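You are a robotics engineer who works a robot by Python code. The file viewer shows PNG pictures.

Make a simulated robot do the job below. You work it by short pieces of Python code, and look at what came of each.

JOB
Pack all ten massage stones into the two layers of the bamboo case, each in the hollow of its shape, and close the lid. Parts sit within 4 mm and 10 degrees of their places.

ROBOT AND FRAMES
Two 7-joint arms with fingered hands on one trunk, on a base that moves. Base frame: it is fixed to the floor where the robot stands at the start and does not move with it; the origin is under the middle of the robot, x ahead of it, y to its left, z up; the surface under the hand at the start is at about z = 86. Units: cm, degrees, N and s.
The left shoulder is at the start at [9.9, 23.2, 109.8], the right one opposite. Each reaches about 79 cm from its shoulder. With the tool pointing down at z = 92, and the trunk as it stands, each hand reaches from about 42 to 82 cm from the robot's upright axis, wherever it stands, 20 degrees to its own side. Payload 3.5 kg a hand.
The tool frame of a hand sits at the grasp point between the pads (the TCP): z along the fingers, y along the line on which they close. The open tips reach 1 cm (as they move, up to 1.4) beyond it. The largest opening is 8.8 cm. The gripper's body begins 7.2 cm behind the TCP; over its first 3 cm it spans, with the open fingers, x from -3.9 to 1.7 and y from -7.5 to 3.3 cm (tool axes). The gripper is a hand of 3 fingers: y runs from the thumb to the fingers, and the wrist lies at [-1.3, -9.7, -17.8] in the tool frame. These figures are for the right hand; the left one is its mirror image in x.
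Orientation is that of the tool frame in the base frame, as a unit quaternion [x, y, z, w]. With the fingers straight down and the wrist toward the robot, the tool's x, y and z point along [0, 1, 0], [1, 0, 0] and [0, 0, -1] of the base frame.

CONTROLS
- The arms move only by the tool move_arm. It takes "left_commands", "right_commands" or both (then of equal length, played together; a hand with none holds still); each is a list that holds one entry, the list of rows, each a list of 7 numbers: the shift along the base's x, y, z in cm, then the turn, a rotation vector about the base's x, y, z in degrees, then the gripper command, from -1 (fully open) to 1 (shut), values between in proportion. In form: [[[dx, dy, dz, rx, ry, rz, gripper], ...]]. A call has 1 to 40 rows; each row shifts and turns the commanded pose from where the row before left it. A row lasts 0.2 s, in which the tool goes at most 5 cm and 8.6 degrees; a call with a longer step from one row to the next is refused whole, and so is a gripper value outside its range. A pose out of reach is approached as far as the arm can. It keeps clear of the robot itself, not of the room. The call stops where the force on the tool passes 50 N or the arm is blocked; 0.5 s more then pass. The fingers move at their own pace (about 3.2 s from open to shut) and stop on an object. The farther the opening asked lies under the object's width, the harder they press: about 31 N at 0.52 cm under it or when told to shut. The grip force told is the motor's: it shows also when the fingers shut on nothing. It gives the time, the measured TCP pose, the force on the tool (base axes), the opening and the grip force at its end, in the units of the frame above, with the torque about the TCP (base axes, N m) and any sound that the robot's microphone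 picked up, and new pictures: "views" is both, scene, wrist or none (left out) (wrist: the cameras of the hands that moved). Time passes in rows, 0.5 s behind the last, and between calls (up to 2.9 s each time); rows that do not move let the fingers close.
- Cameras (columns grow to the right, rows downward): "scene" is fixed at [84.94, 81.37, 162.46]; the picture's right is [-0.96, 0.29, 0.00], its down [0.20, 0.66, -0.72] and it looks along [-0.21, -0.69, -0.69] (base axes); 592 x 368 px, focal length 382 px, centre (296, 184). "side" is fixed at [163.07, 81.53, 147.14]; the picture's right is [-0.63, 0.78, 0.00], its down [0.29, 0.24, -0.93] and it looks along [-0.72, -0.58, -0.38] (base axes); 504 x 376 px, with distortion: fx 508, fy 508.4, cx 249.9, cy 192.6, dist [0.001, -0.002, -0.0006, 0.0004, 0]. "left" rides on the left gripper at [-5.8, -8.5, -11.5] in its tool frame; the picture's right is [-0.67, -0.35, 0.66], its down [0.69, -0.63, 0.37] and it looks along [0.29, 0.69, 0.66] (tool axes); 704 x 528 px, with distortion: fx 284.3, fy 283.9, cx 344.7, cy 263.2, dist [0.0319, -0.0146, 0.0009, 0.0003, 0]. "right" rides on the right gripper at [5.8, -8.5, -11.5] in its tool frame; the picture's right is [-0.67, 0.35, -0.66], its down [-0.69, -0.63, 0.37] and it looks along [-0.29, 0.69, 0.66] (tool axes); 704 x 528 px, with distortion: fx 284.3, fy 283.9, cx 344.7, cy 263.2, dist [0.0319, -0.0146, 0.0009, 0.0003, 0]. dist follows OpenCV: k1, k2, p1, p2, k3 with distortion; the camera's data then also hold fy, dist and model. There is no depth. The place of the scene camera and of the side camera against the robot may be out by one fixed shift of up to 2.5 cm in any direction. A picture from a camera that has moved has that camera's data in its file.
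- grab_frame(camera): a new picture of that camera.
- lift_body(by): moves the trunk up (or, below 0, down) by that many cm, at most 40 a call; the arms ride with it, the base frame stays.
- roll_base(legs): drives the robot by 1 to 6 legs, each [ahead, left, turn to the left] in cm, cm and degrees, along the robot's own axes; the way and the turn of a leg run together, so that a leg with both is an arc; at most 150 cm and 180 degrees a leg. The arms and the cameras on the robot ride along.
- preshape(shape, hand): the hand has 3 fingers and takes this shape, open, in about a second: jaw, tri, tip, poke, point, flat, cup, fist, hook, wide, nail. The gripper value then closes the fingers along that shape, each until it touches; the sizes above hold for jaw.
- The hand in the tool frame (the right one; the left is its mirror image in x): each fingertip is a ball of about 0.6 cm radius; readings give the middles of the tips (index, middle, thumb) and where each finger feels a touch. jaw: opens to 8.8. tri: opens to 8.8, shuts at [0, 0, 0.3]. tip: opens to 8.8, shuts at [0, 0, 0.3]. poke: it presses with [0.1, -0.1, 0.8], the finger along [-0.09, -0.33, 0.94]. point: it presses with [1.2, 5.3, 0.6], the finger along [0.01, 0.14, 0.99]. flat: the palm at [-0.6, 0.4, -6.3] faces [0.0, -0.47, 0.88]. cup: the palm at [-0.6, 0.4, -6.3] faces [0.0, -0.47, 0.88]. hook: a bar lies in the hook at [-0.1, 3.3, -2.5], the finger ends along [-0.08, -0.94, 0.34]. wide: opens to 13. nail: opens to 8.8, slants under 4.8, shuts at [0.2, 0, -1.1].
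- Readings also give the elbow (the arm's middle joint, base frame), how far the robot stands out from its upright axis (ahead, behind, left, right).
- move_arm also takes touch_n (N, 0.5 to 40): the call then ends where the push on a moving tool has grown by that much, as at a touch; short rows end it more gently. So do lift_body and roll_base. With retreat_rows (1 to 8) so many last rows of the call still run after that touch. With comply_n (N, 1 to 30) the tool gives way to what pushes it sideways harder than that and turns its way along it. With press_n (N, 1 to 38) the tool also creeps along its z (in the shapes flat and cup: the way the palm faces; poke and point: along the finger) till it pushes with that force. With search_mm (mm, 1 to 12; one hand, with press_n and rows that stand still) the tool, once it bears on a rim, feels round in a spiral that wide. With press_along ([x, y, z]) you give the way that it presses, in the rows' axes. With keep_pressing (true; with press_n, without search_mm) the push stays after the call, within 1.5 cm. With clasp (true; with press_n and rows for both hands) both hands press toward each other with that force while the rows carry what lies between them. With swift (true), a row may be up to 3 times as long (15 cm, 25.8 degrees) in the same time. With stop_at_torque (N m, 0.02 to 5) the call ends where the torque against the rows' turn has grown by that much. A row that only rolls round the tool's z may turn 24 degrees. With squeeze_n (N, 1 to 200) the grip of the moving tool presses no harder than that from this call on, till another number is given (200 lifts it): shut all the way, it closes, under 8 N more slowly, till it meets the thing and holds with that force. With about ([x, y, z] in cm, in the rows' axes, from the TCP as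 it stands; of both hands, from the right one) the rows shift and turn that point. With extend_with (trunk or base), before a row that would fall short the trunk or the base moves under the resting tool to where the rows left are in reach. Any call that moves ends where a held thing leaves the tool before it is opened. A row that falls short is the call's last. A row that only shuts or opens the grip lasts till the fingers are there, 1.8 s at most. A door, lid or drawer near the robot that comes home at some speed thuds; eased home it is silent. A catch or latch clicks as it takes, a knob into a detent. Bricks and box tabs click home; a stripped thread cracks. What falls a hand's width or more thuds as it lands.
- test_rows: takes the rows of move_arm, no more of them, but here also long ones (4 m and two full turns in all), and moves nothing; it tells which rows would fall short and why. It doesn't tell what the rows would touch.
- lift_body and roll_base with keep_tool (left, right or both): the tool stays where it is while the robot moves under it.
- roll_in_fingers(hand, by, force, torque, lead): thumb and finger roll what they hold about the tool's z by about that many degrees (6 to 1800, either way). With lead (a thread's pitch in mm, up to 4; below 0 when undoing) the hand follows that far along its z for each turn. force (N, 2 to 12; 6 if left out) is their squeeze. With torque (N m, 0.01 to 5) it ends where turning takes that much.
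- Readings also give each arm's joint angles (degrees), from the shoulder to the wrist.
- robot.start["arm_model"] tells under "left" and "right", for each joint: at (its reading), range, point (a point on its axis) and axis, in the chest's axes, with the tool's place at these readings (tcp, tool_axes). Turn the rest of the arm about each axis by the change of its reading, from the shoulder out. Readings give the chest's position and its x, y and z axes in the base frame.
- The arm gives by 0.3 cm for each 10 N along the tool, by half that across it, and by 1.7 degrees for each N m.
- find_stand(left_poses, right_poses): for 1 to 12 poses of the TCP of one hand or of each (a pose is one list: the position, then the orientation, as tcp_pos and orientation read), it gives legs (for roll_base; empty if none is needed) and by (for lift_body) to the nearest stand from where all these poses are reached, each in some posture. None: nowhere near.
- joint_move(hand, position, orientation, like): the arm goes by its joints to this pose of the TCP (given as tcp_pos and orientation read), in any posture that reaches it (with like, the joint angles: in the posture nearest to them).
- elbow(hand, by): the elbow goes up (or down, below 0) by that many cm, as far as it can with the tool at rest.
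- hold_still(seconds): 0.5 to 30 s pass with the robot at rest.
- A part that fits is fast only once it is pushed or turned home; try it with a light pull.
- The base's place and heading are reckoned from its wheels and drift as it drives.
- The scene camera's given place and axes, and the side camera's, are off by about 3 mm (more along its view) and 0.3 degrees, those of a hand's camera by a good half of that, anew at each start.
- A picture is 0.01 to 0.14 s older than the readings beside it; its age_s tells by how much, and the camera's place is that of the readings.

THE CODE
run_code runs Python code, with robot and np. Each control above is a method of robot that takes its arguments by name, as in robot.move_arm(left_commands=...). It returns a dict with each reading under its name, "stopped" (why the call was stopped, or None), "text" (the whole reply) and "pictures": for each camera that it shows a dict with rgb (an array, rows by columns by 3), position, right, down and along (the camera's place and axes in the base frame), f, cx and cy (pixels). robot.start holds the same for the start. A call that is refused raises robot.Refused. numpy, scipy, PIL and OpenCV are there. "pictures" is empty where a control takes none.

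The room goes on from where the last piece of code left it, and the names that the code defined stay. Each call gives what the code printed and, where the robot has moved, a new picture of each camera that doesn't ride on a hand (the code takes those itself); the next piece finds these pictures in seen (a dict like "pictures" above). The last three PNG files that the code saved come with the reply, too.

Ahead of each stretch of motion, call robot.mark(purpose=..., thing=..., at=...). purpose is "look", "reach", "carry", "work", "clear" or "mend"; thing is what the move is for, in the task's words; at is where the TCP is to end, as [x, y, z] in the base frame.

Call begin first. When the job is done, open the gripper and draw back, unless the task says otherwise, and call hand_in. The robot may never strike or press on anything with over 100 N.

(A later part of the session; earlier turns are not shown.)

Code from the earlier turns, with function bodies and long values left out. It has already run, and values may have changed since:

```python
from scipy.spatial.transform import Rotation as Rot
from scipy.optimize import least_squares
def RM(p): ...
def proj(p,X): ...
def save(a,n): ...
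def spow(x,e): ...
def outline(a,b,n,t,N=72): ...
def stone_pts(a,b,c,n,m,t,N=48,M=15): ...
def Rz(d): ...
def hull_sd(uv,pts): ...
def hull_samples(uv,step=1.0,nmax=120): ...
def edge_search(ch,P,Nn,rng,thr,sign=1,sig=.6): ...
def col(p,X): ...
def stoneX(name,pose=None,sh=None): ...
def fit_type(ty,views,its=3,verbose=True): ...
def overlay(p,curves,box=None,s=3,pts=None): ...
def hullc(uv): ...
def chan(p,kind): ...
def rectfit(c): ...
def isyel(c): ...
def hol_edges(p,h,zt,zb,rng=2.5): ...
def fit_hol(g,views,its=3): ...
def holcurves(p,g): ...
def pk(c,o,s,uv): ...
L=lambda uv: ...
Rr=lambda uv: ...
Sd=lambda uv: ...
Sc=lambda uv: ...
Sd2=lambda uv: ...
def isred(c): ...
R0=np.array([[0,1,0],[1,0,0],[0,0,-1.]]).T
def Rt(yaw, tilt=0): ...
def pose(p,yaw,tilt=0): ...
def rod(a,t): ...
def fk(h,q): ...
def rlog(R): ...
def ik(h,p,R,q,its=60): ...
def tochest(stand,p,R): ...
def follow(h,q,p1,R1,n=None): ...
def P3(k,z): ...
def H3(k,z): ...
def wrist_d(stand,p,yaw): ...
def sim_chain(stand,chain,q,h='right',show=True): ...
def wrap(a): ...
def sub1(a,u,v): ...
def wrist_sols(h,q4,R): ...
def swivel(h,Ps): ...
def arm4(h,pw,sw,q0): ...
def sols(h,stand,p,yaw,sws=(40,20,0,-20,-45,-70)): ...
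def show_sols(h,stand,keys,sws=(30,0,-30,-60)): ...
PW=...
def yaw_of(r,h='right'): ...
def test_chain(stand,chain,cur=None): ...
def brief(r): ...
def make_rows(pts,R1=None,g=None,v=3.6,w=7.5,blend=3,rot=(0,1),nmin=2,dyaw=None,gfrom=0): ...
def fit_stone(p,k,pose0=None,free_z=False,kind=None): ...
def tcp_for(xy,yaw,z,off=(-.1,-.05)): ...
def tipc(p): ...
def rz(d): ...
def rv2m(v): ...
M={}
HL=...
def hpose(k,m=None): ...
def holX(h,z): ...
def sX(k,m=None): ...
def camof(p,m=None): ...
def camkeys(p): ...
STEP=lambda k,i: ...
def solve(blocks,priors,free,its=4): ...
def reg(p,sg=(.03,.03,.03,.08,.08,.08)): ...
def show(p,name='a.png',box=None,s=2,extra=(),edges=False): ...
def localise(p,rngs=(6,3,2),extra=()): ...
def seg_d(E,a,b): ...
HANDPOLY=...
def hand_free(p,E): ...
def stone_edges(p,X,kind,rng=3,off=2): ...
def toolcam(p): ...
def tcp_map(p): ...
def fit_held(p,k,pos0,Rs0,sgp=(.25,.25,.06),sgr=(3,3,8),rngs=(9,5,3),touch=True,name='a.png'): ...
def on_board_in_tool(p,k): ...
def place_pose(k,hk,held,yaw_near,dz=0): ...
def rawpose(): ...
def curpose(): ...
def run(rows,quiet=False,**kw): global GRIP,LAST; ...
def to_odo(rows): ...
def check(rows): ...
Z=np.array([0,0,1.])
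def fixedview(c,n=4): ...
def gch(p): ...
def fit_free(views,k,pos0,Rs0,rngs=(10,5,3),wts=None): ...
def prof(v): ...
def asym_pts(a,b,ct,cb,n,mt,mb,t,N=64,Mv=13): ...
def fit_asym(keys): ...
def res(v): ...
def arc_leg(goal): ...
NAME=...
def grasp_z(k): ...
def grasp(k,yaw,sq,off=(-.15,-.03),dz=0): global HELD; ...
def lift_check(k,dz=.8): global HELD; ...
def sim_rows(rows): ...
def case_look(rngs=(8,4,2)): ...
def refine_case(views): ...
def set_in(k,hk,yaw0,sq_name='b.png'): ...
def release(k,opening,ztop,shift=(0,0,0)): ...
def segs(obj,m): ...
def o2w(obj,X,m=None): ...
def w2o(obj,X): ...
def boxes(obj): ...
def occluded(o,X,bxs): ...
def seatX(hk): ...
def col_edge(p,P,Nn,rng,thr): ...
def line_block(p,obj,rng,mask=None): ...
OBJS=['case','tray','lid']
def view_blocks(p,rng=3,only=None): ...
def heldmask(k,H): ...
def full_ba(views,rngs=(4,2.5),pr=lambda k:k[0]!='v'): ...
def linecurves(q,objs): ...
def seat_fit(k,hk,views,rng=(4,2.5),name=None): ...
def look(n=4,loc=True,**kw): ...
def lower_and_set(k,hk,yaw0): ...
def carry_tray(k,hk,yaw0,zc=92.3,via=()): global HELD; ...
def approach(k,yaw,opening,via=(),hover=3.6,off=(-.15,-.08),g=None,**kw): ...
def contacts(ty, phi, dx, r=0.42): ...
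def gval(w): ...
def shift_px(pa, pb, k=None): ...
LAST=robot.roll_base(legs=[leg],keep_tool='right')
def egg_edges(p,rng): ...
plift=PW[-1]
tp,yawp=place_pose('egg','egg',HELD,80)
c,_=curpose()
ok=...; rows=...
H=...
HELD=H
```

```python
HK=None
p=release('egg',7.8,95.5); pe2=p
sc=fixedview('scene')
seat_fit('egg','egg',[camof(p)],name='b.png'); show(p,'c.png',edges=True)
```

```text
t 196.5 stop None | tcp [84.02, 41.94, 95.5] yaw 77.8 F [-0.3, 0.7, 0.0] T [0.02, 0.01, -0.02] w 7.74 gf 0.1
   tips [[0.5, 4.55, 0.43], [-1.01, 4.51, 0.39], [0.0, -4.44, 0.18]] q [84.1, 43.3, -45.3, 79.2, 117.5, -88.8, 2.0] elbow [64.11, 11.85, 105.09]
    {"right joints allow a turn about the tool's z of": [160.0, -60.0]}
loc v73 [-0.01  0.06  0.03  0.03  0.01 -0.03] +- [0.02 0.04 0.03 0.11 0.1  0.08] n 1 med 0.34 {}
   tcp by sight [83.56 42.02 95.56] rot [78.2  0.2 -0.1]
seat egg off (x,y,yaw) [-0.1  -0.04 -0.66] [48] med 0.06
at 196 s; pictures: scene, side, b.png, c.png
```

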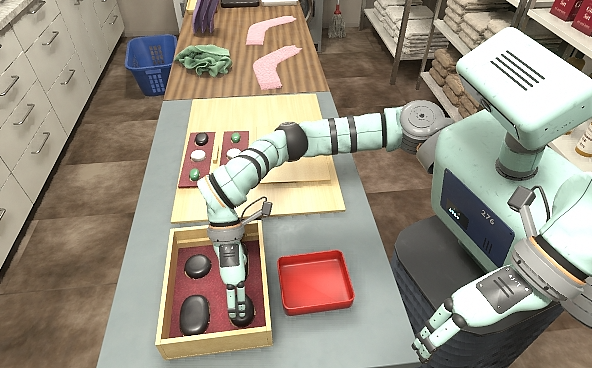

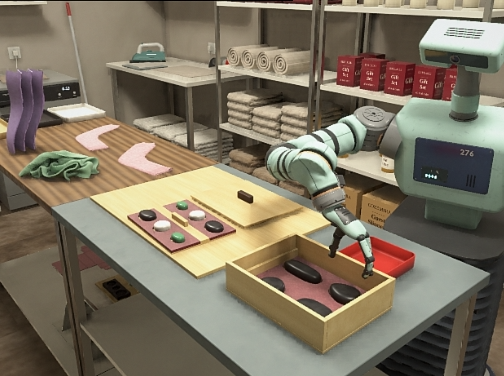

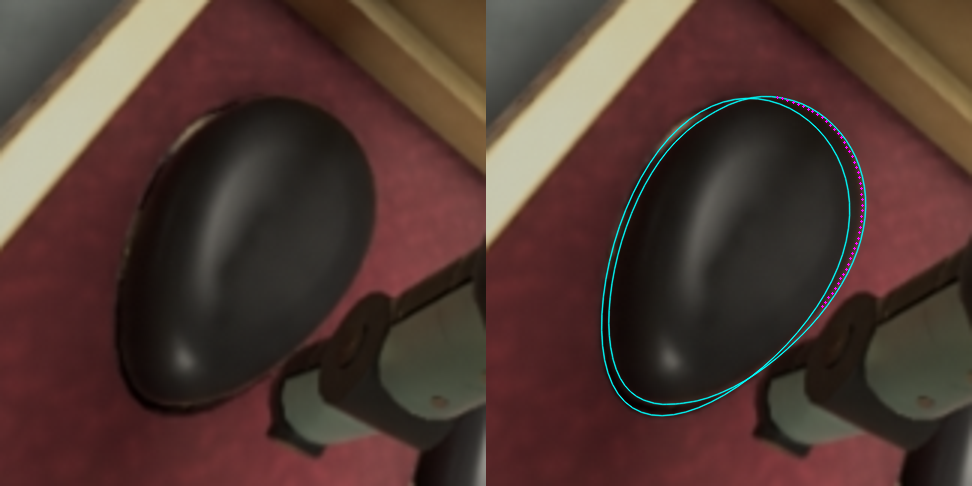

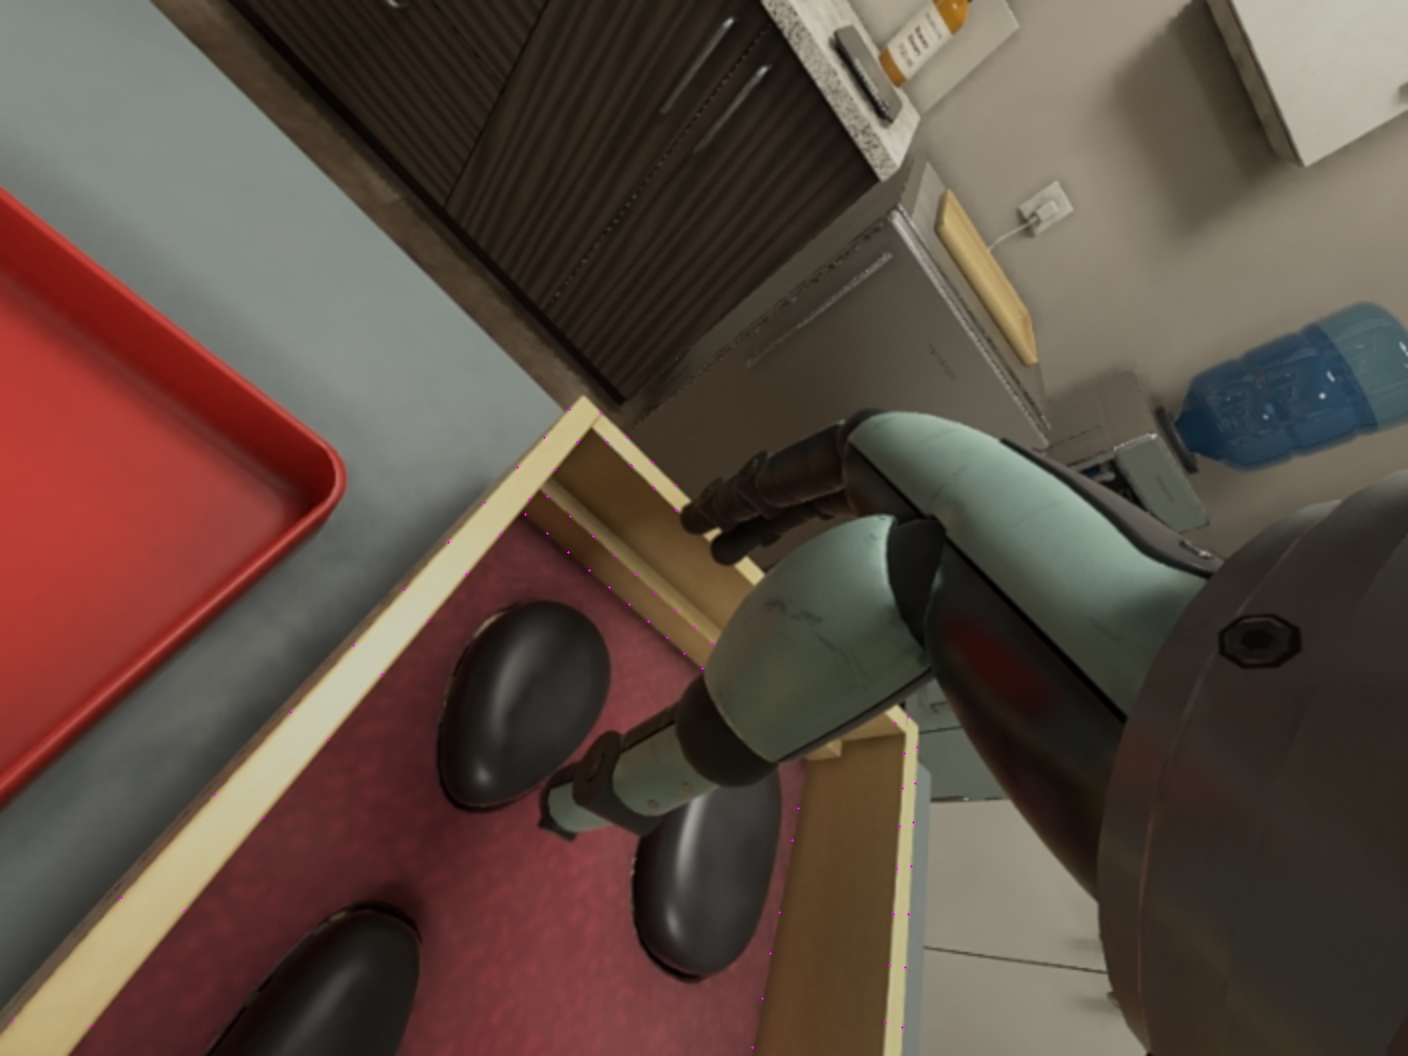

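```python
for i,v in enumerate(PW):
    if 'tips' in v:
        T=np.array(v['tips']); print(i,v['id'],round(T[0][1]-T[2][1]-1.2,1),end=' | ')
ws=np.array([ (np.array(v['tips'])[0][1]-np.array(v['tips'])[2][1]-1.2) if 'tips' in v else 99 for v in PW])
i=int(ws.argmin()); v=PW[i]; print(i,v['tips'])
c=toolcam(v)
cur=[proj(c,np.array([[0,y,z] for z in np.linspace(-5,1,13)])) for y in range(-6,4)]+[proj(c,np.array([[0,y,z] for y in np.linspace(-6,3,19)])) for z in range(-5,2)]
g=dict(v); g['rgb']=(255*(v['rgb']/255.)**.7).astype(np.uint8)
save(np.hstack([overlay(g,[],(250,230,430,430),4),overlay(g,cur,(250,230,430,430),4,proj(c,np.array(v['tips'])))]),'a.png')
print(proj(c,np.array([[0,0,0],[0,-1,0],[0,0,-1]])))
```

```text
0 v4 8.7 | 1 v5 4.4 | 2 v6 2.0 | 3 v7 0.3 | 4 v8 0.3 | 5 v9 1.6 | 6 v10 1.6 | 7 v11 4.4 | 8 v12 2.1 | 9 v13 2.1 | 10 v14 2.1 | 11 v15 2.1 | 12 v16 3.5 | 13 v17 3.5 | 14 v18 7.5 | 15 v19 5.1 | 16 v20 5.1 | 17 v21 5.1 | 18 v22 5.1 | 19 v23 5.1 | 20 v24 6.6 | 21 v25 5.0 | 22 v26 3.1 | 23 v27 3.3 | 24 v28 3.3 | 25 v29 3.3 | 26 v30 4.2 | 27 v31 5.5 | 28 v32 3.6 | 29 v33 3.6 | 30 v34 3.5 | 31 v35 5.0 | 32 v36 4.2 | 33 v37 2.3 | 34 v38 2.2 | 35 v39 2.2 | 36 v40 3.4 | 37 v41 5.9 | 38 v42 4.0 | 39 v43 4.0 | 40 v44 3.9 | 41 v45 5.3 | 42 v46 10.1 | 43 v47 8.3 | 44 v48 8.3 | 45 v49 8.3 | 46 v50 8.4 | 47 v51 8.3 | 48 v52 8.3 | 49 v53 8.4 | 50 v54 8.4 | 51 v55 8.4 | 52 v56 8.9 | 53 v57 5.8 | 54 v58 3.8 | 55 v59 3.8 | 56 v60 3.8 | 57 v61 5.3 | 58 v62 5.6 | 59 v63 3.6 | 60 v64 3.5 | 61 v65 3.6 | 62 v66 5.0 | 63 v67 8.6 | 64 v68 6.8 | 65 v69 6.8 | 66 v70 6.7 | 67 v71 6.7 | 68 v72 6.7 | 69 v73 7.8 | 3 [[ 0.52  0.59  0.34]
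 [-0.91  0.92  0.3 ]
 [ 0.01 -0.87  0.19]]
[[328.46 316.36]
 [320.76 331.42]
 [340.63 311.58]]
at 196 s; pictures: a.png
```

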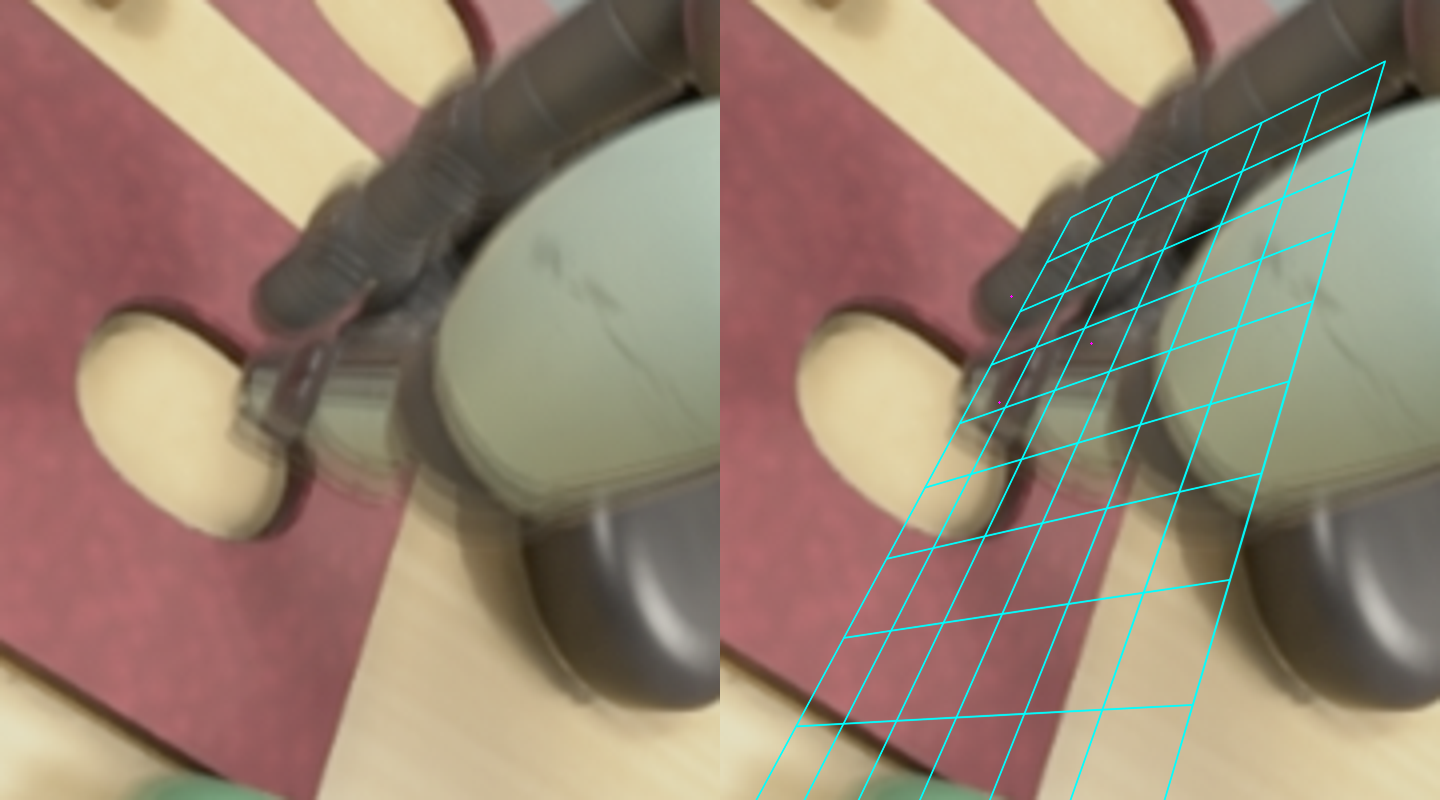

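```python
ims=[]
for i in (4,6,34):
    v=PW[i]; c=toolcam(v); print(v['tips'])
    cur=[proj(c,np.array([[0,y,z] for z in np.linspace(-5,1,13)])) for y in range(-4,1)]+[proj(c,np.array([[0,y,z] for y in np.linspace(-4,0,19)])) for z in range(-5,2)]
    g=dict(v); g['rgb']=(255*(v['rgb']/255.)**.7).astype(np.uint8)
    ims.append(overlay(g,cur,(280,250,400,410),4,proj(c,np.array(v['tips']))))
save(np.hstack(ims),'a.png')
print(M['lay_tray'],M['tg'],M['tray'])
```

```text
[[ 0.52  0.59  0.34]
 [-0.91  0.92  0.3 ]
 [ 0.01 -0.87  0.19]]
[[ 0.5   1.35  0.27]
 [-0.88  1.31  0.44]
 [ 0.16 -1.47  0.23]]
[[ 0.54  1.53  0.31]
 [-0.85  1.68  0.3 ]
 [ 0.   -1.84  0.18]]
[5.3 8.2] [ 9.28 12.31  1.28  0.5   3.45  1.55] [ 81.14  -8.69 -13.95  88.23   0.68]
at 196 s; pictures: a.png
```

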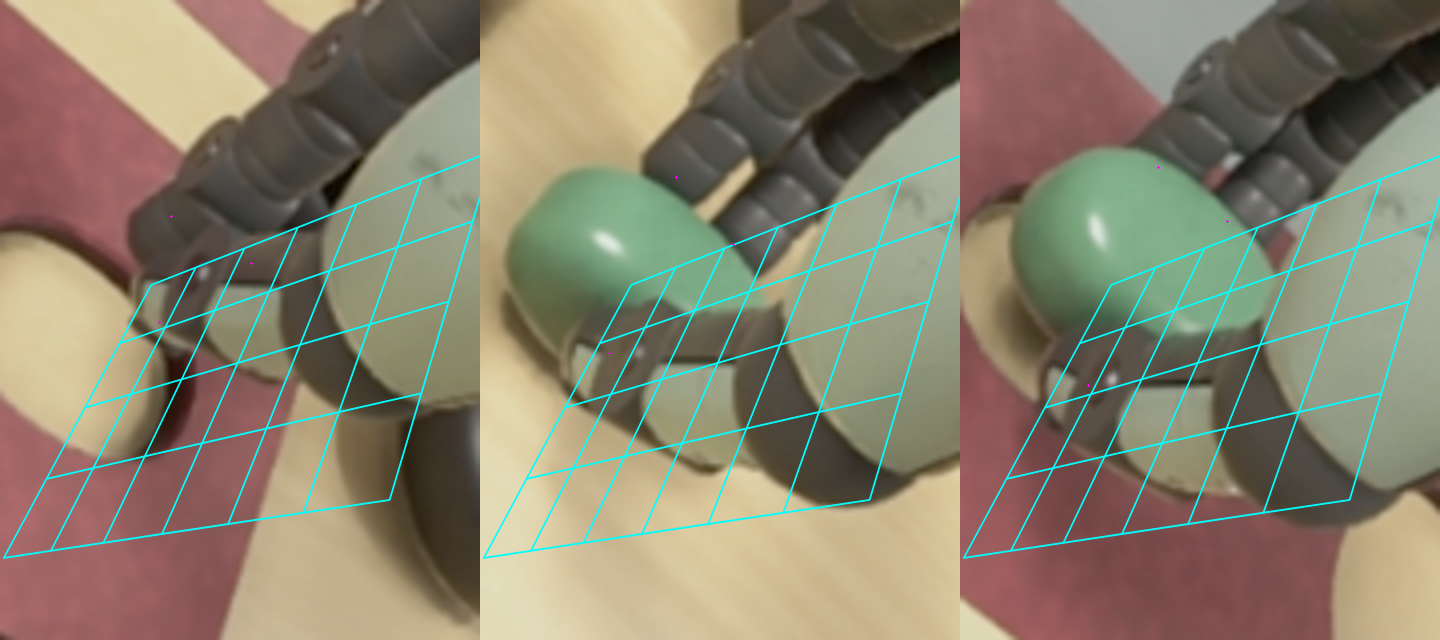

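```python
ty=M['tray'][2]; tg_=tcp_for(M['tray'],ty,M['tray'][3]+1.0,(-.03,-.1)); c,_=curpose()
rows=make_rows([[82.3,14,96],tg_+Z*2.6],Rt(ty),gval(2.4),blend=10,rot=(0,.85)); check(rows+[[0,0,-2.6,0,0,0,0]])
NAME['tray']='upper layer (tray) of the bamboo case'; NAME['lid']='lid of the bamboo case'
robot.mark(purpose="reach",thing=NAME['tray'],at=list(map(float,tg_)))
run(rows); assert LAST['stopped'] is None
p=look(); show(p,'c.png',edges=True); ph=p
sc=fixedview('scene'); sd_=fixedview('side')
save(np.hstack([overlay(sc,[],(140,110,300,368),4),overlay(sd_,[],(120,100,400,358),4)]),'b.png')
```

```text
t 201.2 stop None | tcp [81.58, -8.88, 92.03] yaw -14.4 F [-0.1, 0.0, -0.3] T [0.0, 0.01, 0.0] w 2.28 gf 0.0
   tips [[0.51, 1.83, 0.33], [-0.9, 1.76, 0.23], [-0.04, -1.96, 0.36]] q [45.5, 103.2, -42.4, 88.6, 100.2, -53.9, 44.3] elbow [43.05, -7.94, 114.32]
    {"right joints allow a turn about the tool's z of": [100.0, -80.0]}
loc v74 [ 0.09  0.08  0.01 -0.01 -0.04  0.02] +- [0.01 0.02 0.02 0.1  0.1  0.07] n 1 med 0.07 {}
   tcp by sight [81.34 -8.66 91.87] rot [-14.1   0.2  -0.1]
at 201 s; pictures: scene, side, c.png, b.png
```

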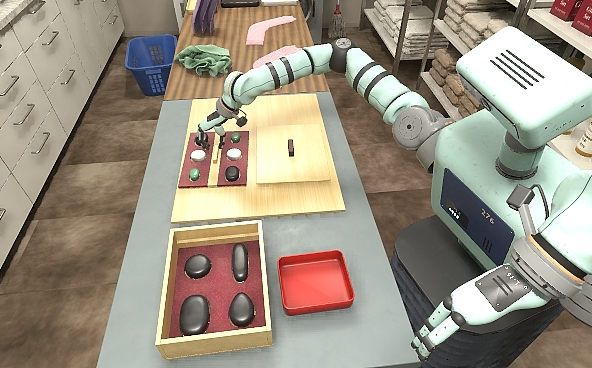

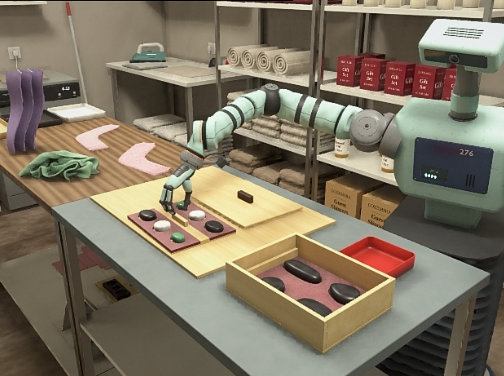

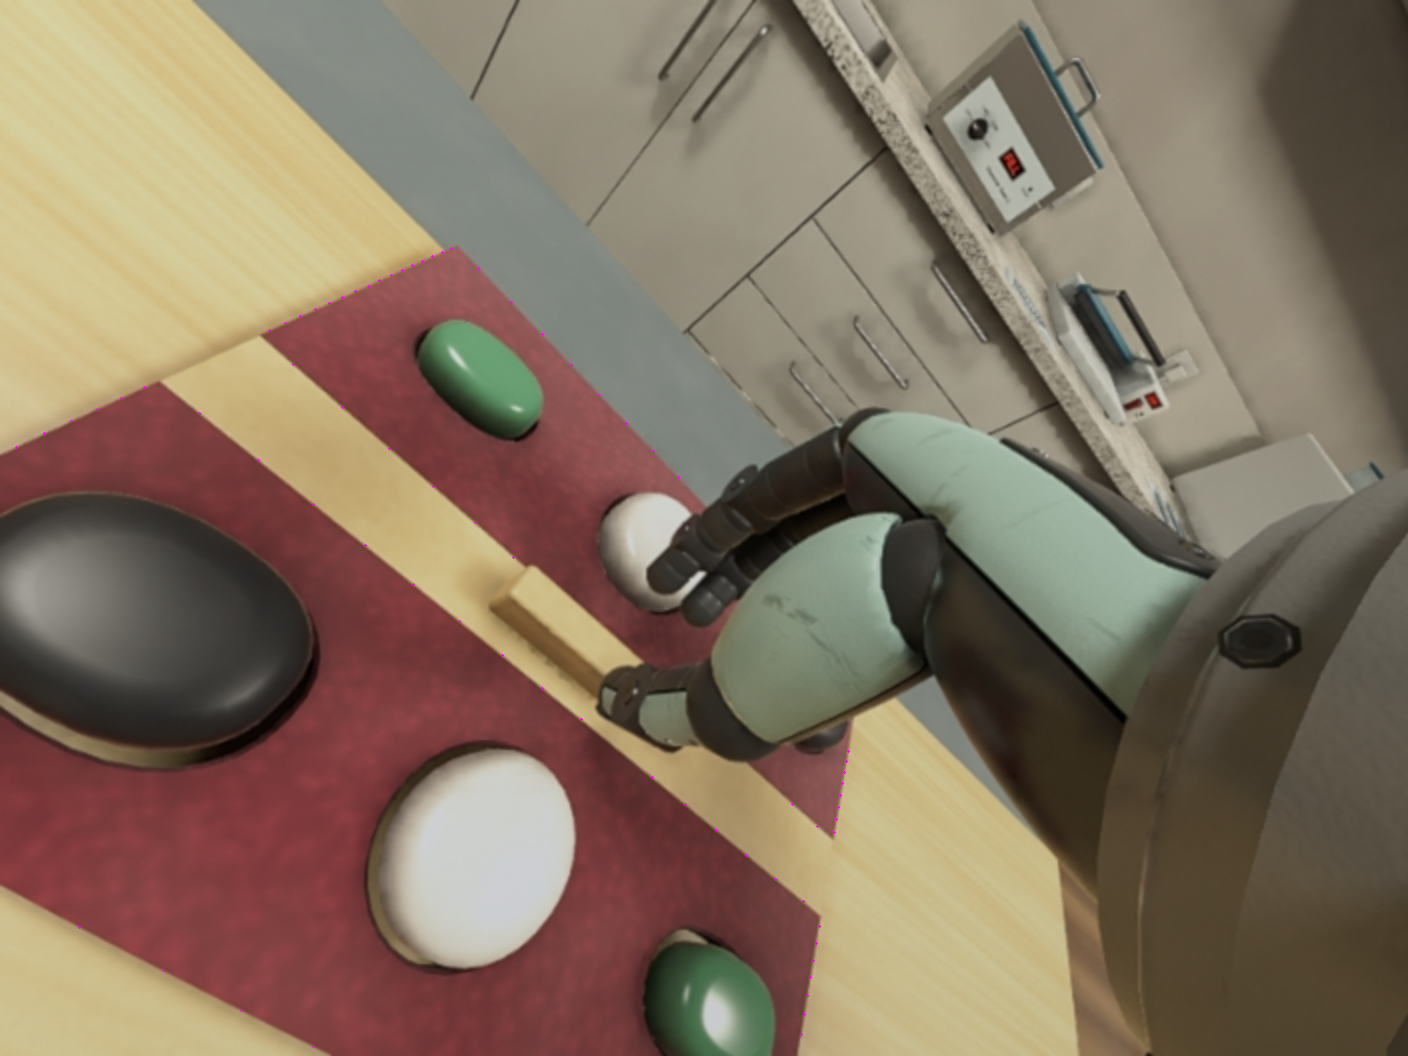

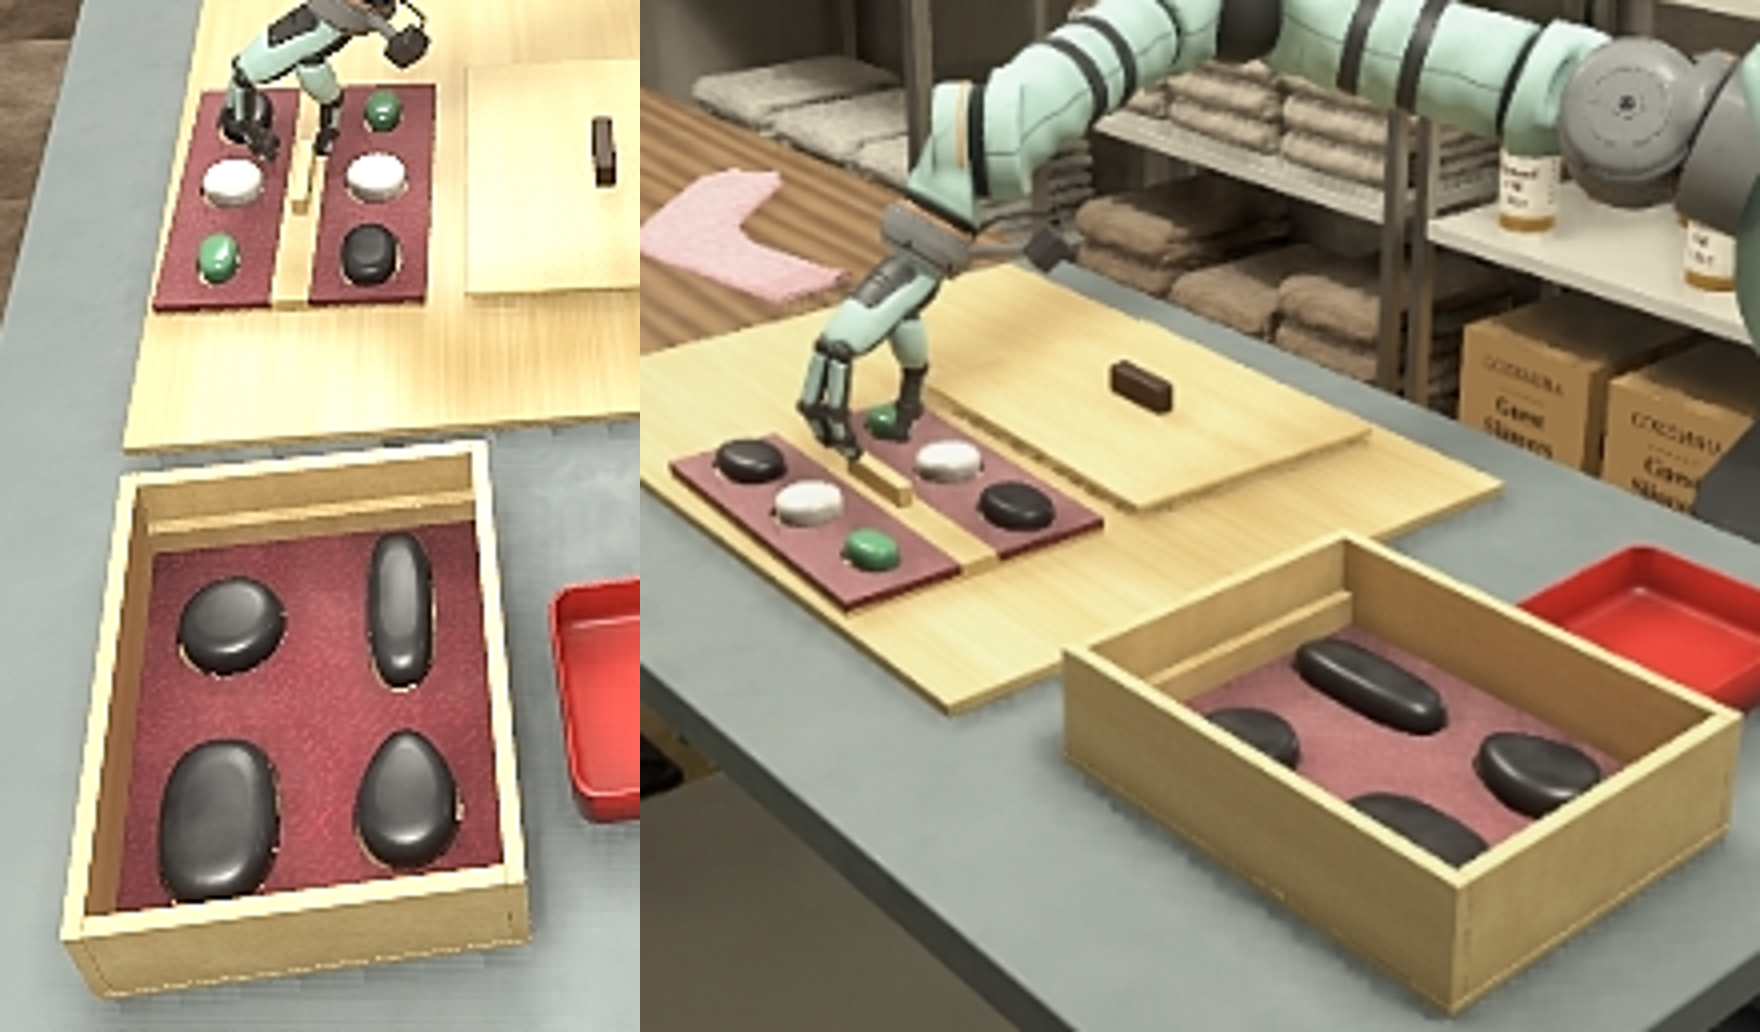

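```python
def boxcurves(hx,hy,z0,z1):
    C=[]
    for z in(z0,z1): C.append(np.array([[hx,hy,z],[-hx,hy,z],[-hx,-hy,z],[hx,-hy,z],[hx,hy,z]]))
    for a in(1,-1):
        for b in(1,-1): C.append(np.array([[a*hx,b*hy,z0],[a*hx,b*hy,z1]]))
    return C
q=camof(ph)
save(np.hstack([overlay(q,[],(220,260,360,390),5),overlay(q,[proj(q,o2w('tray',c_)) for c_ in boxcurves(.5,3.45,0,1.55)],(220,260,360,390),5)]),'a.png')
print(HANDPOLY.reshape(-1,2).tolist())
```

```text
[[704.0, 228.0], [600.0, 268.0], [500.0, 215.0], [435.0, 200.0], [418.0, 212.0], [418.0, 255.0], [385.0, 280.0], [358.0, 315.0], [350.0, 340.0], [338.0, 352.0], [338.0, 375.0], [360.0, 392.0], [385.0, 392.0], [465.0, 345.0], [560.0, 480.0], [560.0, 528.0], [704.0, 528.0]]
at 201 s; pictures: a.png
```

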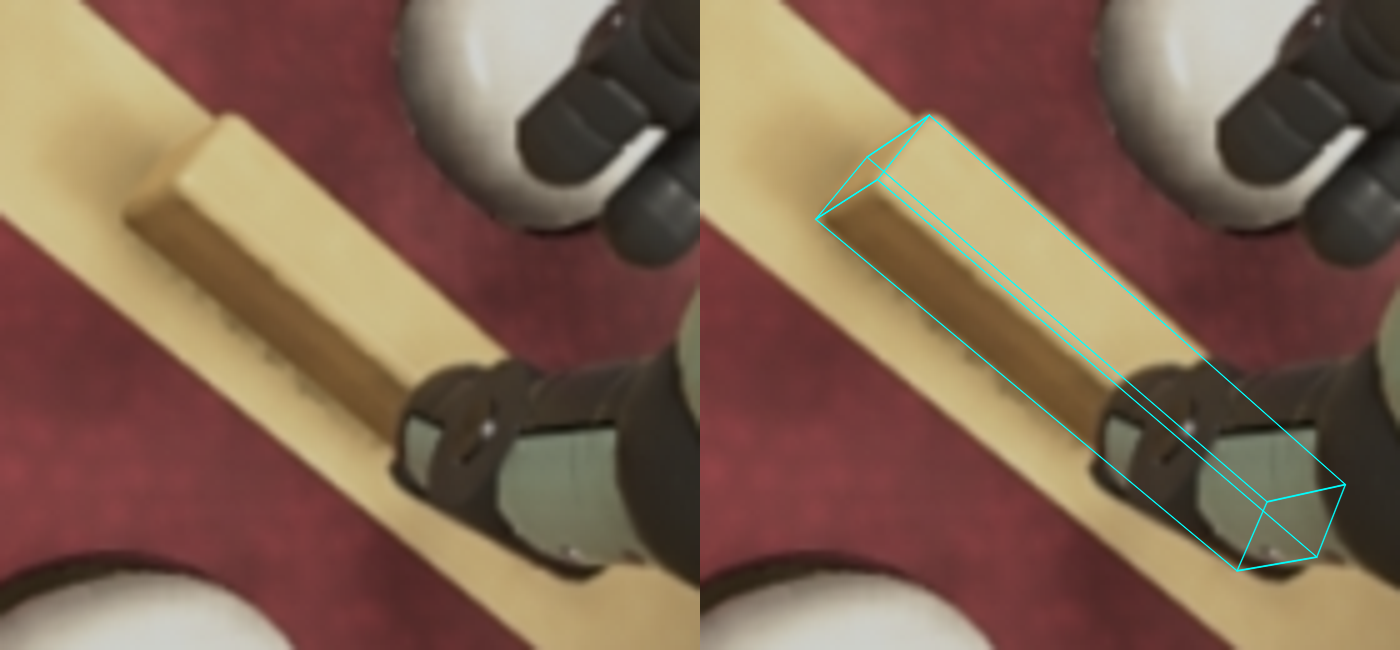

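```python
def plate_fit(p,obj,pos,Rs,rngs=(10,6,3,2),name=None,q=None,use=None,sg=(1,1,1,5,5,5),polar=True):
    """pose of tray/lid in the tool frame (or in the map when q is a map camera)"""
    c=toolcam(p) if q is None else q; Sg=segs(obj,M); ts=np.linspace(.03,.97,30); ii=np.repeat(np.arange(len(Sg)),len(ts)); tt=np.tile(ts,len(Sg))
    X=Sg[ii,0]*(1-tt)[:,None]+Sg[ii,1]*tt[:,None]; D=(Sg[ii,1]-Sg[ii,0])*.002
    if obj=='tray': inner=np.c_[np.sign(X[:,0])*5.3,np.zeros(len(X)),np.zeros(len(X))]
    else: inner=np.zeros_like(X)
    v=np.zeros(6); W=lambda X,v:X@(rv2m(v[3:])@Rs).T+pos+v[:3]
    obs=[]
    if obj=='tray':
        for k in HL:
            if HL[k][0]=='tray': obs.append(w2o('tray',seatX(k)))
    for rng in rngs:
        Xw=W(X,v); Pp=proj(c,Xw); T=proj(c,W(X+D,v))-Pp; T/=np.linalg.norm(T,axis=1,keepdims=True)+1e-12; Nn=np.c_[T[:,1],-T[:,0]]
        Nn*=-np.sign(((proj(c,W(X+.01*(inner-X),v))-Pp)*Nn).sum(1))[:,None]
        E,ok=col_edge(p,Pp,Nn,rng,3.5 if obj=='tray' else 2.0)
        ok&=~occluded((rv2m(v[3:])@Rs).T@(c['position']-pos-v[:3]),X,boxes(obj)); ok&=hand_free(p,E)
        Xc=(Xw-c['position'])@RM(c).T; ok&=(Xc[:,2]>0)&(np.hypot(Xc[:,0],Xc[:,1])<1.55*Xc[:,2])
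        for Xo in obs:
            uv=proj(c,W(Xo,v))
            if np.abs(uv).max()<2500: ok&=hull_sd(uv,E)>(4 if 'tcp' in p else 1.5)
        if obj=='tray' and polar: ok&=isred(col(p,E-2.5*Nn))&~isred(col(p,E+2.5*Nn))
        if use is not None: ok&=use(E,ii)
        s=least_squares(lambda v:np.r_[((proj(c,W(X[ok],v))-E[ok])*Nn[ok]).sum(1)/.7,v/np.array(sg)],v,loss='cauchy',f_scale=max(1,rng/3),x_scale=[.1]*3+[1]*3); v=s.x
    sd=np.sqrt(np.diag(np.linalg.inv(s.jac.T@s.jac)))*1.6
    P_,R_=pos+v[:3],rv2m(v[3:])@Rs
    print('plate',obj,'pos',P_.round(2),'euler',Rot.from_matrix((R0 if q is None else np.eye(3))@R_).as_euler('ZYX',degrees=True).round(2),'change',v.round(2),'+-',sd.round(2),'n',ok.sum(),np.bincount(ii[ok],minlength=len(Sg)),'med',np.median(np.abs(s.fun[:-6])*.7).round(2))
    if name:
        cur=[]
        for a,b in Sg:
            Y=W(a+(b-a)*np.linspace(0,1,30)[:,None],v); Yc=(Y-c['position'])@RM(c).T; m=(Yc[:,2]>0)&(np.hypot(Yc[:,0],Yc[:,1])<1.65*Yc[:,2])
            if m.sum()>1: uv=proj(c,Y[m]); cur.append(np.vstack([uv,uv[::-1]]))
        save(overlay(p,cur,None,2,np.vstack([E[ok],p.get('edges',np.zeros((0,2)))])),name)
    return P_,R_
def obj_in_tool(p,obj):
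    t,R=tcp_map(p); m=M[obj]; return R.T@(np.array([m[0],m[1],m[3]])-t),R.T@rz(m[2])
print(obj_in_tool(ph,'tray')[0]); plate_fit(ph,'tray',*obj_in_tool(ph,'tray'))
tg_=tcp_for(M['tray'],ty,M['tray'][3]+1.07,(-.03,-.08))
rows=make_rows([tg_],Rt(ty),v=1.6,rot=(0,.6))+[[0,0,0,0,0,0,1]]; check(rows)
run(rows,squeeze_n=24); assert LAST['stopped'] is None
OBJS.remove('tray')
p=look(); pg=p; HT=plate_fit(p,'tray',*obj_in_tool(p,'tray'),rngs=(16,10,6,3,2),name='a.png')
t,R=tcp_map(p); print('tray in map',(t+R@HT[0]).round(2),Rot.from_matrix(R@HT[1]).as_euler('ZYX',degrees=True).round(2))
```

```text
[-0.07 -0.17  3.64]
plate tray pos [-0.09 -0.17  3.63] euler [ 0.17 -0.12  0.25] change [-0.02 -0.   -0.01  0.11  0.14 -0.06] +- [0.02 0.01 0.01 0.16 0.15 0.09] n 136 [16 15 30 16  7 27 11 14] med 0.03
t 203.6 stop None | tcp [81.47, -8.82, 89.4] yaw -14.4 F [1.1, -0.2, -0.2] T [-0.01, 0.01, -0.04] w 0.29 gf 24.0
   tips [[0.63, 0.75, 0.37], [-0.91, 0.76, 0.28], [-0.1, -1.09, 0.3]] q [43.0, 102.1, -43.5, 89.1, 96.1, -49.3, 45.4] elbow [43.47, -8.52, 113.56]
    {'right_touch': [[0.63, 0.5, 0.45], [-0.89, 0.43, 0.37], [0.0, -0.73, 0.29]], "right joints allow a turn about the tool's z of": [100.0, -80.0]}
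loc v75 [0. 0. 0. 0. 0. 0.] +- [0.08 0.08 0.08 0.12 0.12 0.12] n 0 med None {}
   tcp by sight [81.33 -8.56 89.34] rot [-14.1  -0.3   0. ]
plate tray pos [-0.06 -0.1   1.04] euler [0.19 0.38 0.18] change [ 0.11  0.05 -0.07  0.08  0.2  -0.08] +- [0.02 0.01 0.01 0.14 0.12 0.09] n 129 [16 16 30 15  6 24 10 12] med 0.01
tray in map [81.22 -8.6  88.3 ] [-13.87   0.08   0.2 ]
at 204 s; pictures: scene, side, a.png
```

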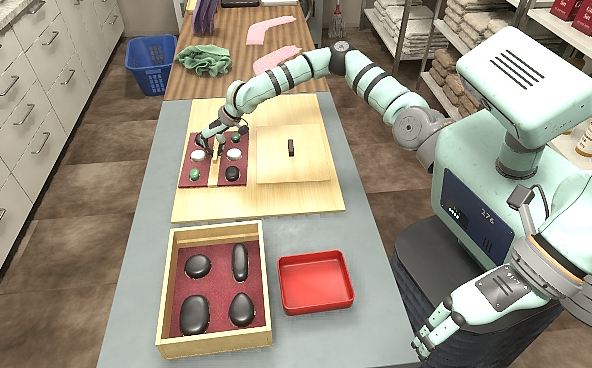

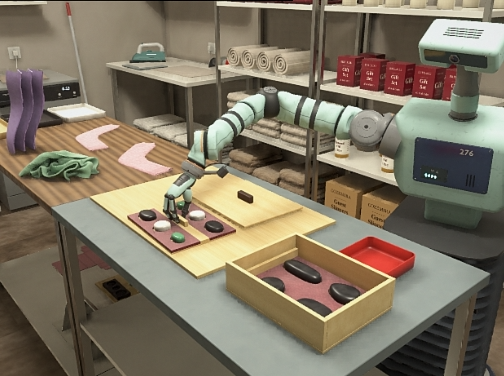

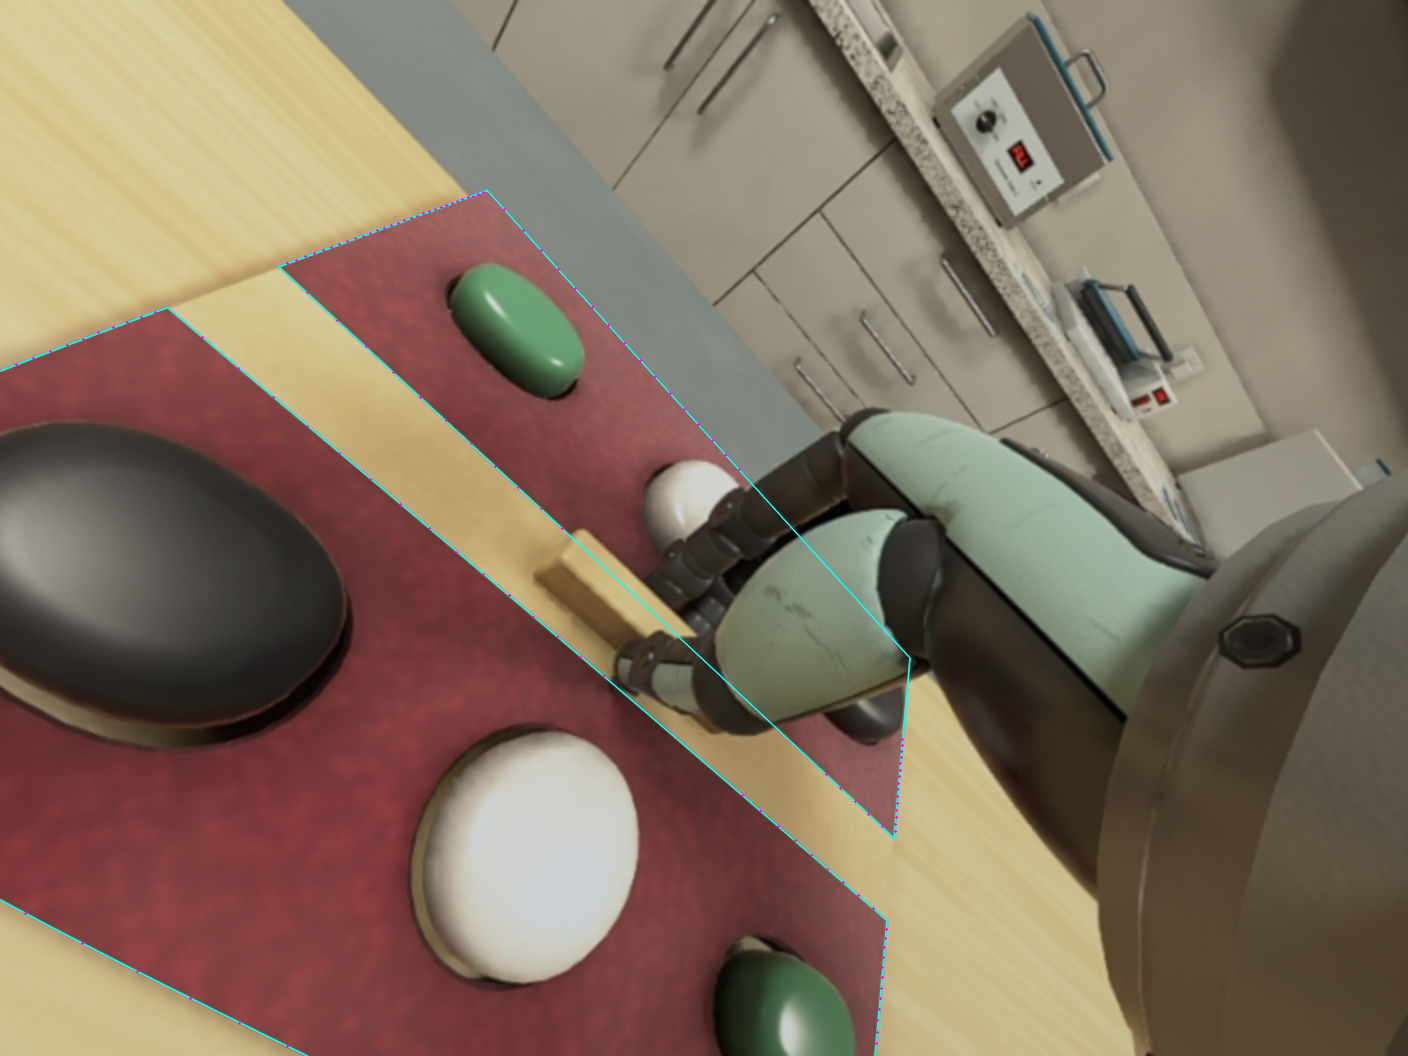

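```python
def plate_target(H,ztop,dxy=(0,0),dyaw=0):
    Rw=rz(M['case'][2]+dyaw); R=Rw@H[1].T; return np.array([M['case'][0]+dxy[0],M['case'][1]+dxy[1],ztop])-R@H[0],R
ZT=M['case'][3]+M['cg'][6]+1.07; ZR=M['case'][3]+M['cg'][4]
tp,Rp=plate_target(HT,ZT); print(tp)
robot.mark(purpose="carry",thing=NAME['tray'],at=list(map(float,tp)))
run([[0,0,.2,0,0,0,1],[0,0,.4,0,0,0,1],[0,0,.4,0,0,0,1],[0,0,.2,0,0,0,1],[0,0,0,0,0,0,1],[0,0,0,0,0,0,1]]); assert LAST['stopped'] is None
p=look(loc=False); pl=p; H2=plate_fit(p,'tray',*HT,rngs=(20,12,6,3,2),name='a.png')
```

```text
[87.54 35.09 91.89]
t 204.9 stop None | tcp [81.5, -8.91, 90.5] yaw -14.5 F [0.0, -0.4, -6.3] T [0.03, 0.0, 0.01] w 0.26 gf 23.7
   tips [[0.57, 0.68, 0.33], [-0.92, 0.84, 0.33], [-0.1, -1.09, 0.3]] q [43.7, 103.1, -42.9, 89.3, 97.9, -50.8, 44.9] elbow [43.1, -8.57, 114.07]
    {'right_mean force': [-0.72, -0.14, -6.06], 'right_touch': [[0.62, 0.5, 0.44], [-1.03, 0.52, 0.35], [0.01, -0.71, 0.3]], "right joints allow a turn about the tool's z of": [100.0, -80.0]}
plate tray pos [-0.07 -0.13  1.08] euler [2.69 1.2  0.16] change [-0.01 -0.03  0.04  0.82 -0.04 -2.5 ] +- [0.02 0.01 0.01 0.14 0.11 0.09] n 128 [16 16 30 15  5 24  8 14] med 0.03
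at 205 s; pictures: scene, side, a.png
```

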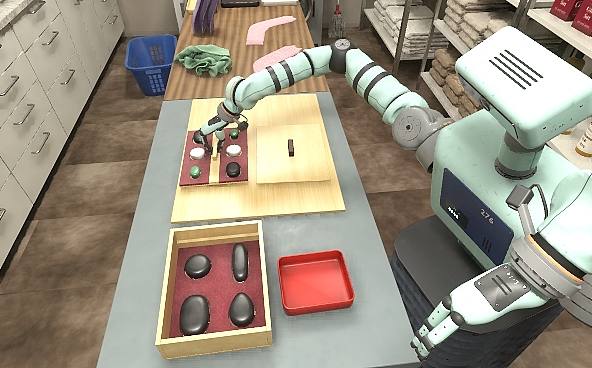

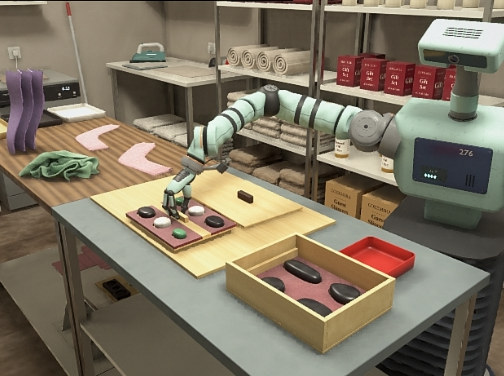

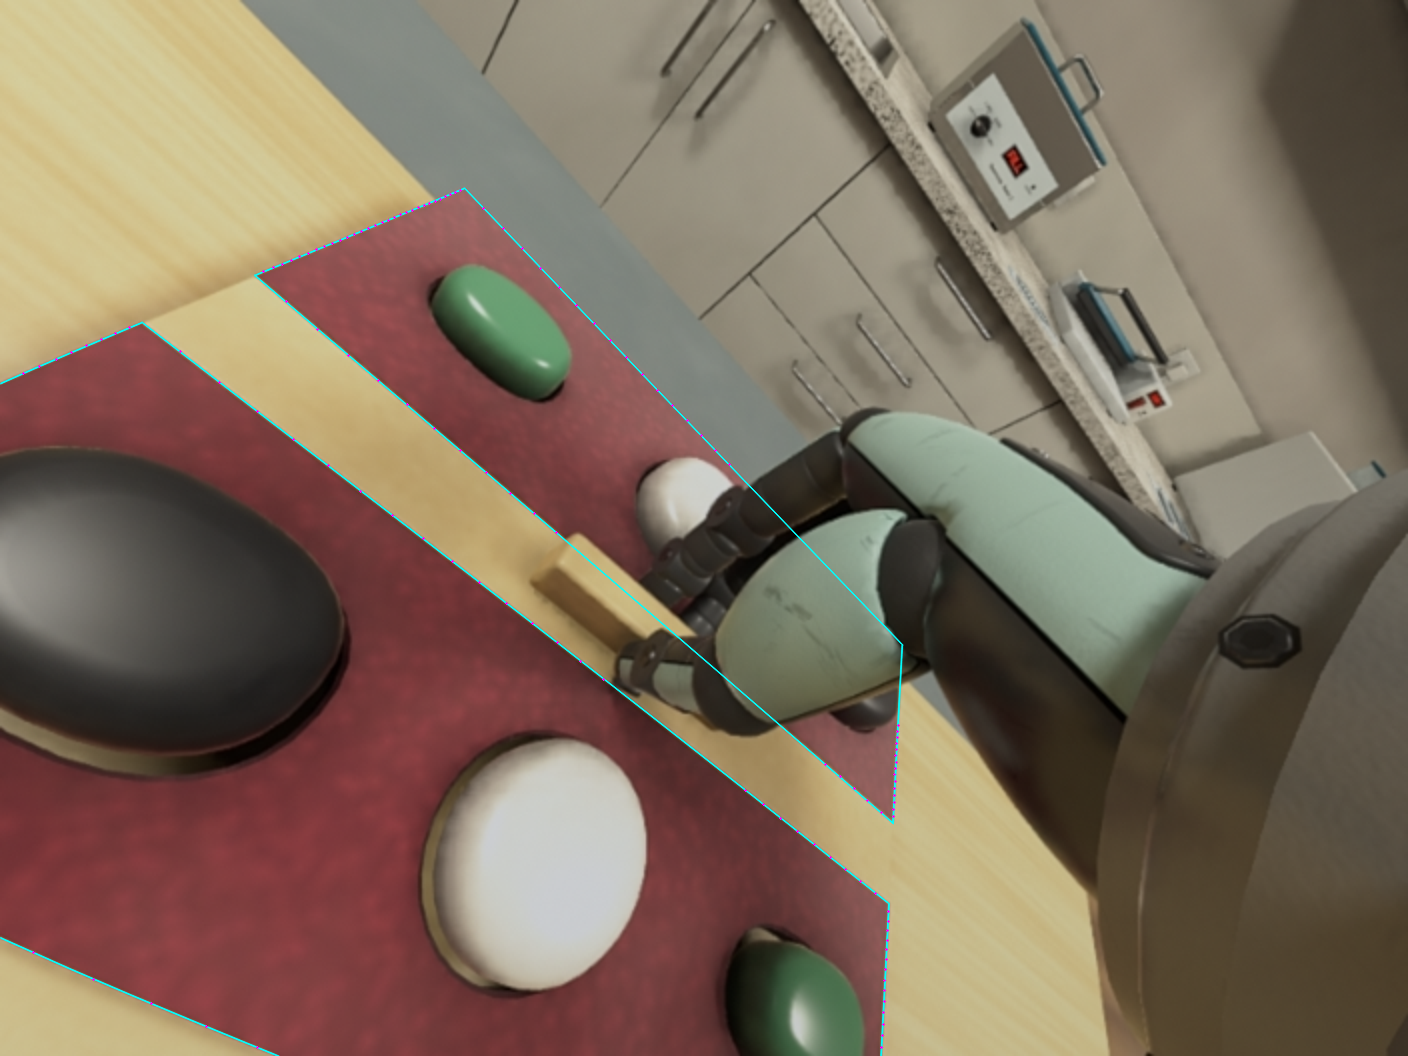

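```python
r=robot.grab_frame(camera='right'); print(r.get('time_s'), r['text'][:200])
p=look(loc=False); H3=plate_fit(p,'tray',*H2,rngs=(12,6,3,2))
```

```text
None taken
plate tray pos [-0.07 -0.13  1.08] euler [2.69 1.21 0.16] change [-0.   -0.   -0.    0.01  0.   -0.01] +- [0.02 0.01 0.01 0.14 0.11 0.08] n 128 [16 16 30 15  5 24  8 14] med 0.02
at 205 s; pictures: none, as the robot has not moved
```

```python
HT=H3
tp,Rp=plate_target(HT,ZR+1.07+.75); c,_=curpose(); print(c,tp)
pts=[[c[0]+.3,c[1]+2,97.4],[tp[0],tp[1]-1.5,97.4],tp]
rows=make_rows(pts,Rp,v=2.3,blend=[6,3],rot=(.1,.9)); print(len(rows)); check(rows+[[0,0,-2.1,0,0,0,1]]*2)
run(rows); assert LAST['stopped'] is None
p=look(loc=False); pc=p; H2=plate_fit(p,'tray',*HT,rngs=(20,12,6,3,2),name='a.png')
t,R=curpose(); print('tray in map (kinematic)',(t+R@H2[0]).round(2),Rot.from_matrix(R@H2[1]).as_euler('ZYX',degrees=True).round(2),M['case'])
sc=fixedview('scene',8); sd_=fixedview('side',8)
save(np.hstack([overlay(sc,[],(145,195,285,368),6),overlay(sd_,[],(215,195,405,368),6)]),'b.png')
```

```text
[81.31 -8.76 90.5 ] [87.55 35.09 96.14]
24
t 210.9 stop None | tcp [87.9, 34.91, 96.29] yaw -12.4 F [0.2, -0.7, -4.7] T [-0.02, -0.04, 0.03] w 0.26 gf 24.3
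   tips [[0.47, 0.68, 0.43], [-1.0, 0.78, 0.33], [-0.1, -1.09, 0.3]] q [90.2, 47.8, -57.5, 92.7, 88.1, -114.3, 113.2] elbow [64.03, 10.9, 108.44]
    {'right_touch': [[0.54, 0.45, 0.41], [-1.03, 0.49, 0.26], [-0.06, -0.65, 0.27]], "right joints allow a turn about the tool's z of": [80.0, -130.0]}
plate tray pos [-0.07 -0.13  1.09] euler [0.67 1.05 0.02] change [-0.01 -0.    0.   -0.16 -0.14  2.02] +- [0.02 0.01 0.01 0.14 0.12 0.08] n 127 [16 16 29 15  5 24 10 12] med 0.01
tray in map (kinematic) [87.38 35.04 95.2 ] [-11.49  -0.19  -0.11] [87.44 35.05 -9.74 87.94  0.96]
at 211 s; pictures: scene, side, a.png, b.png
```

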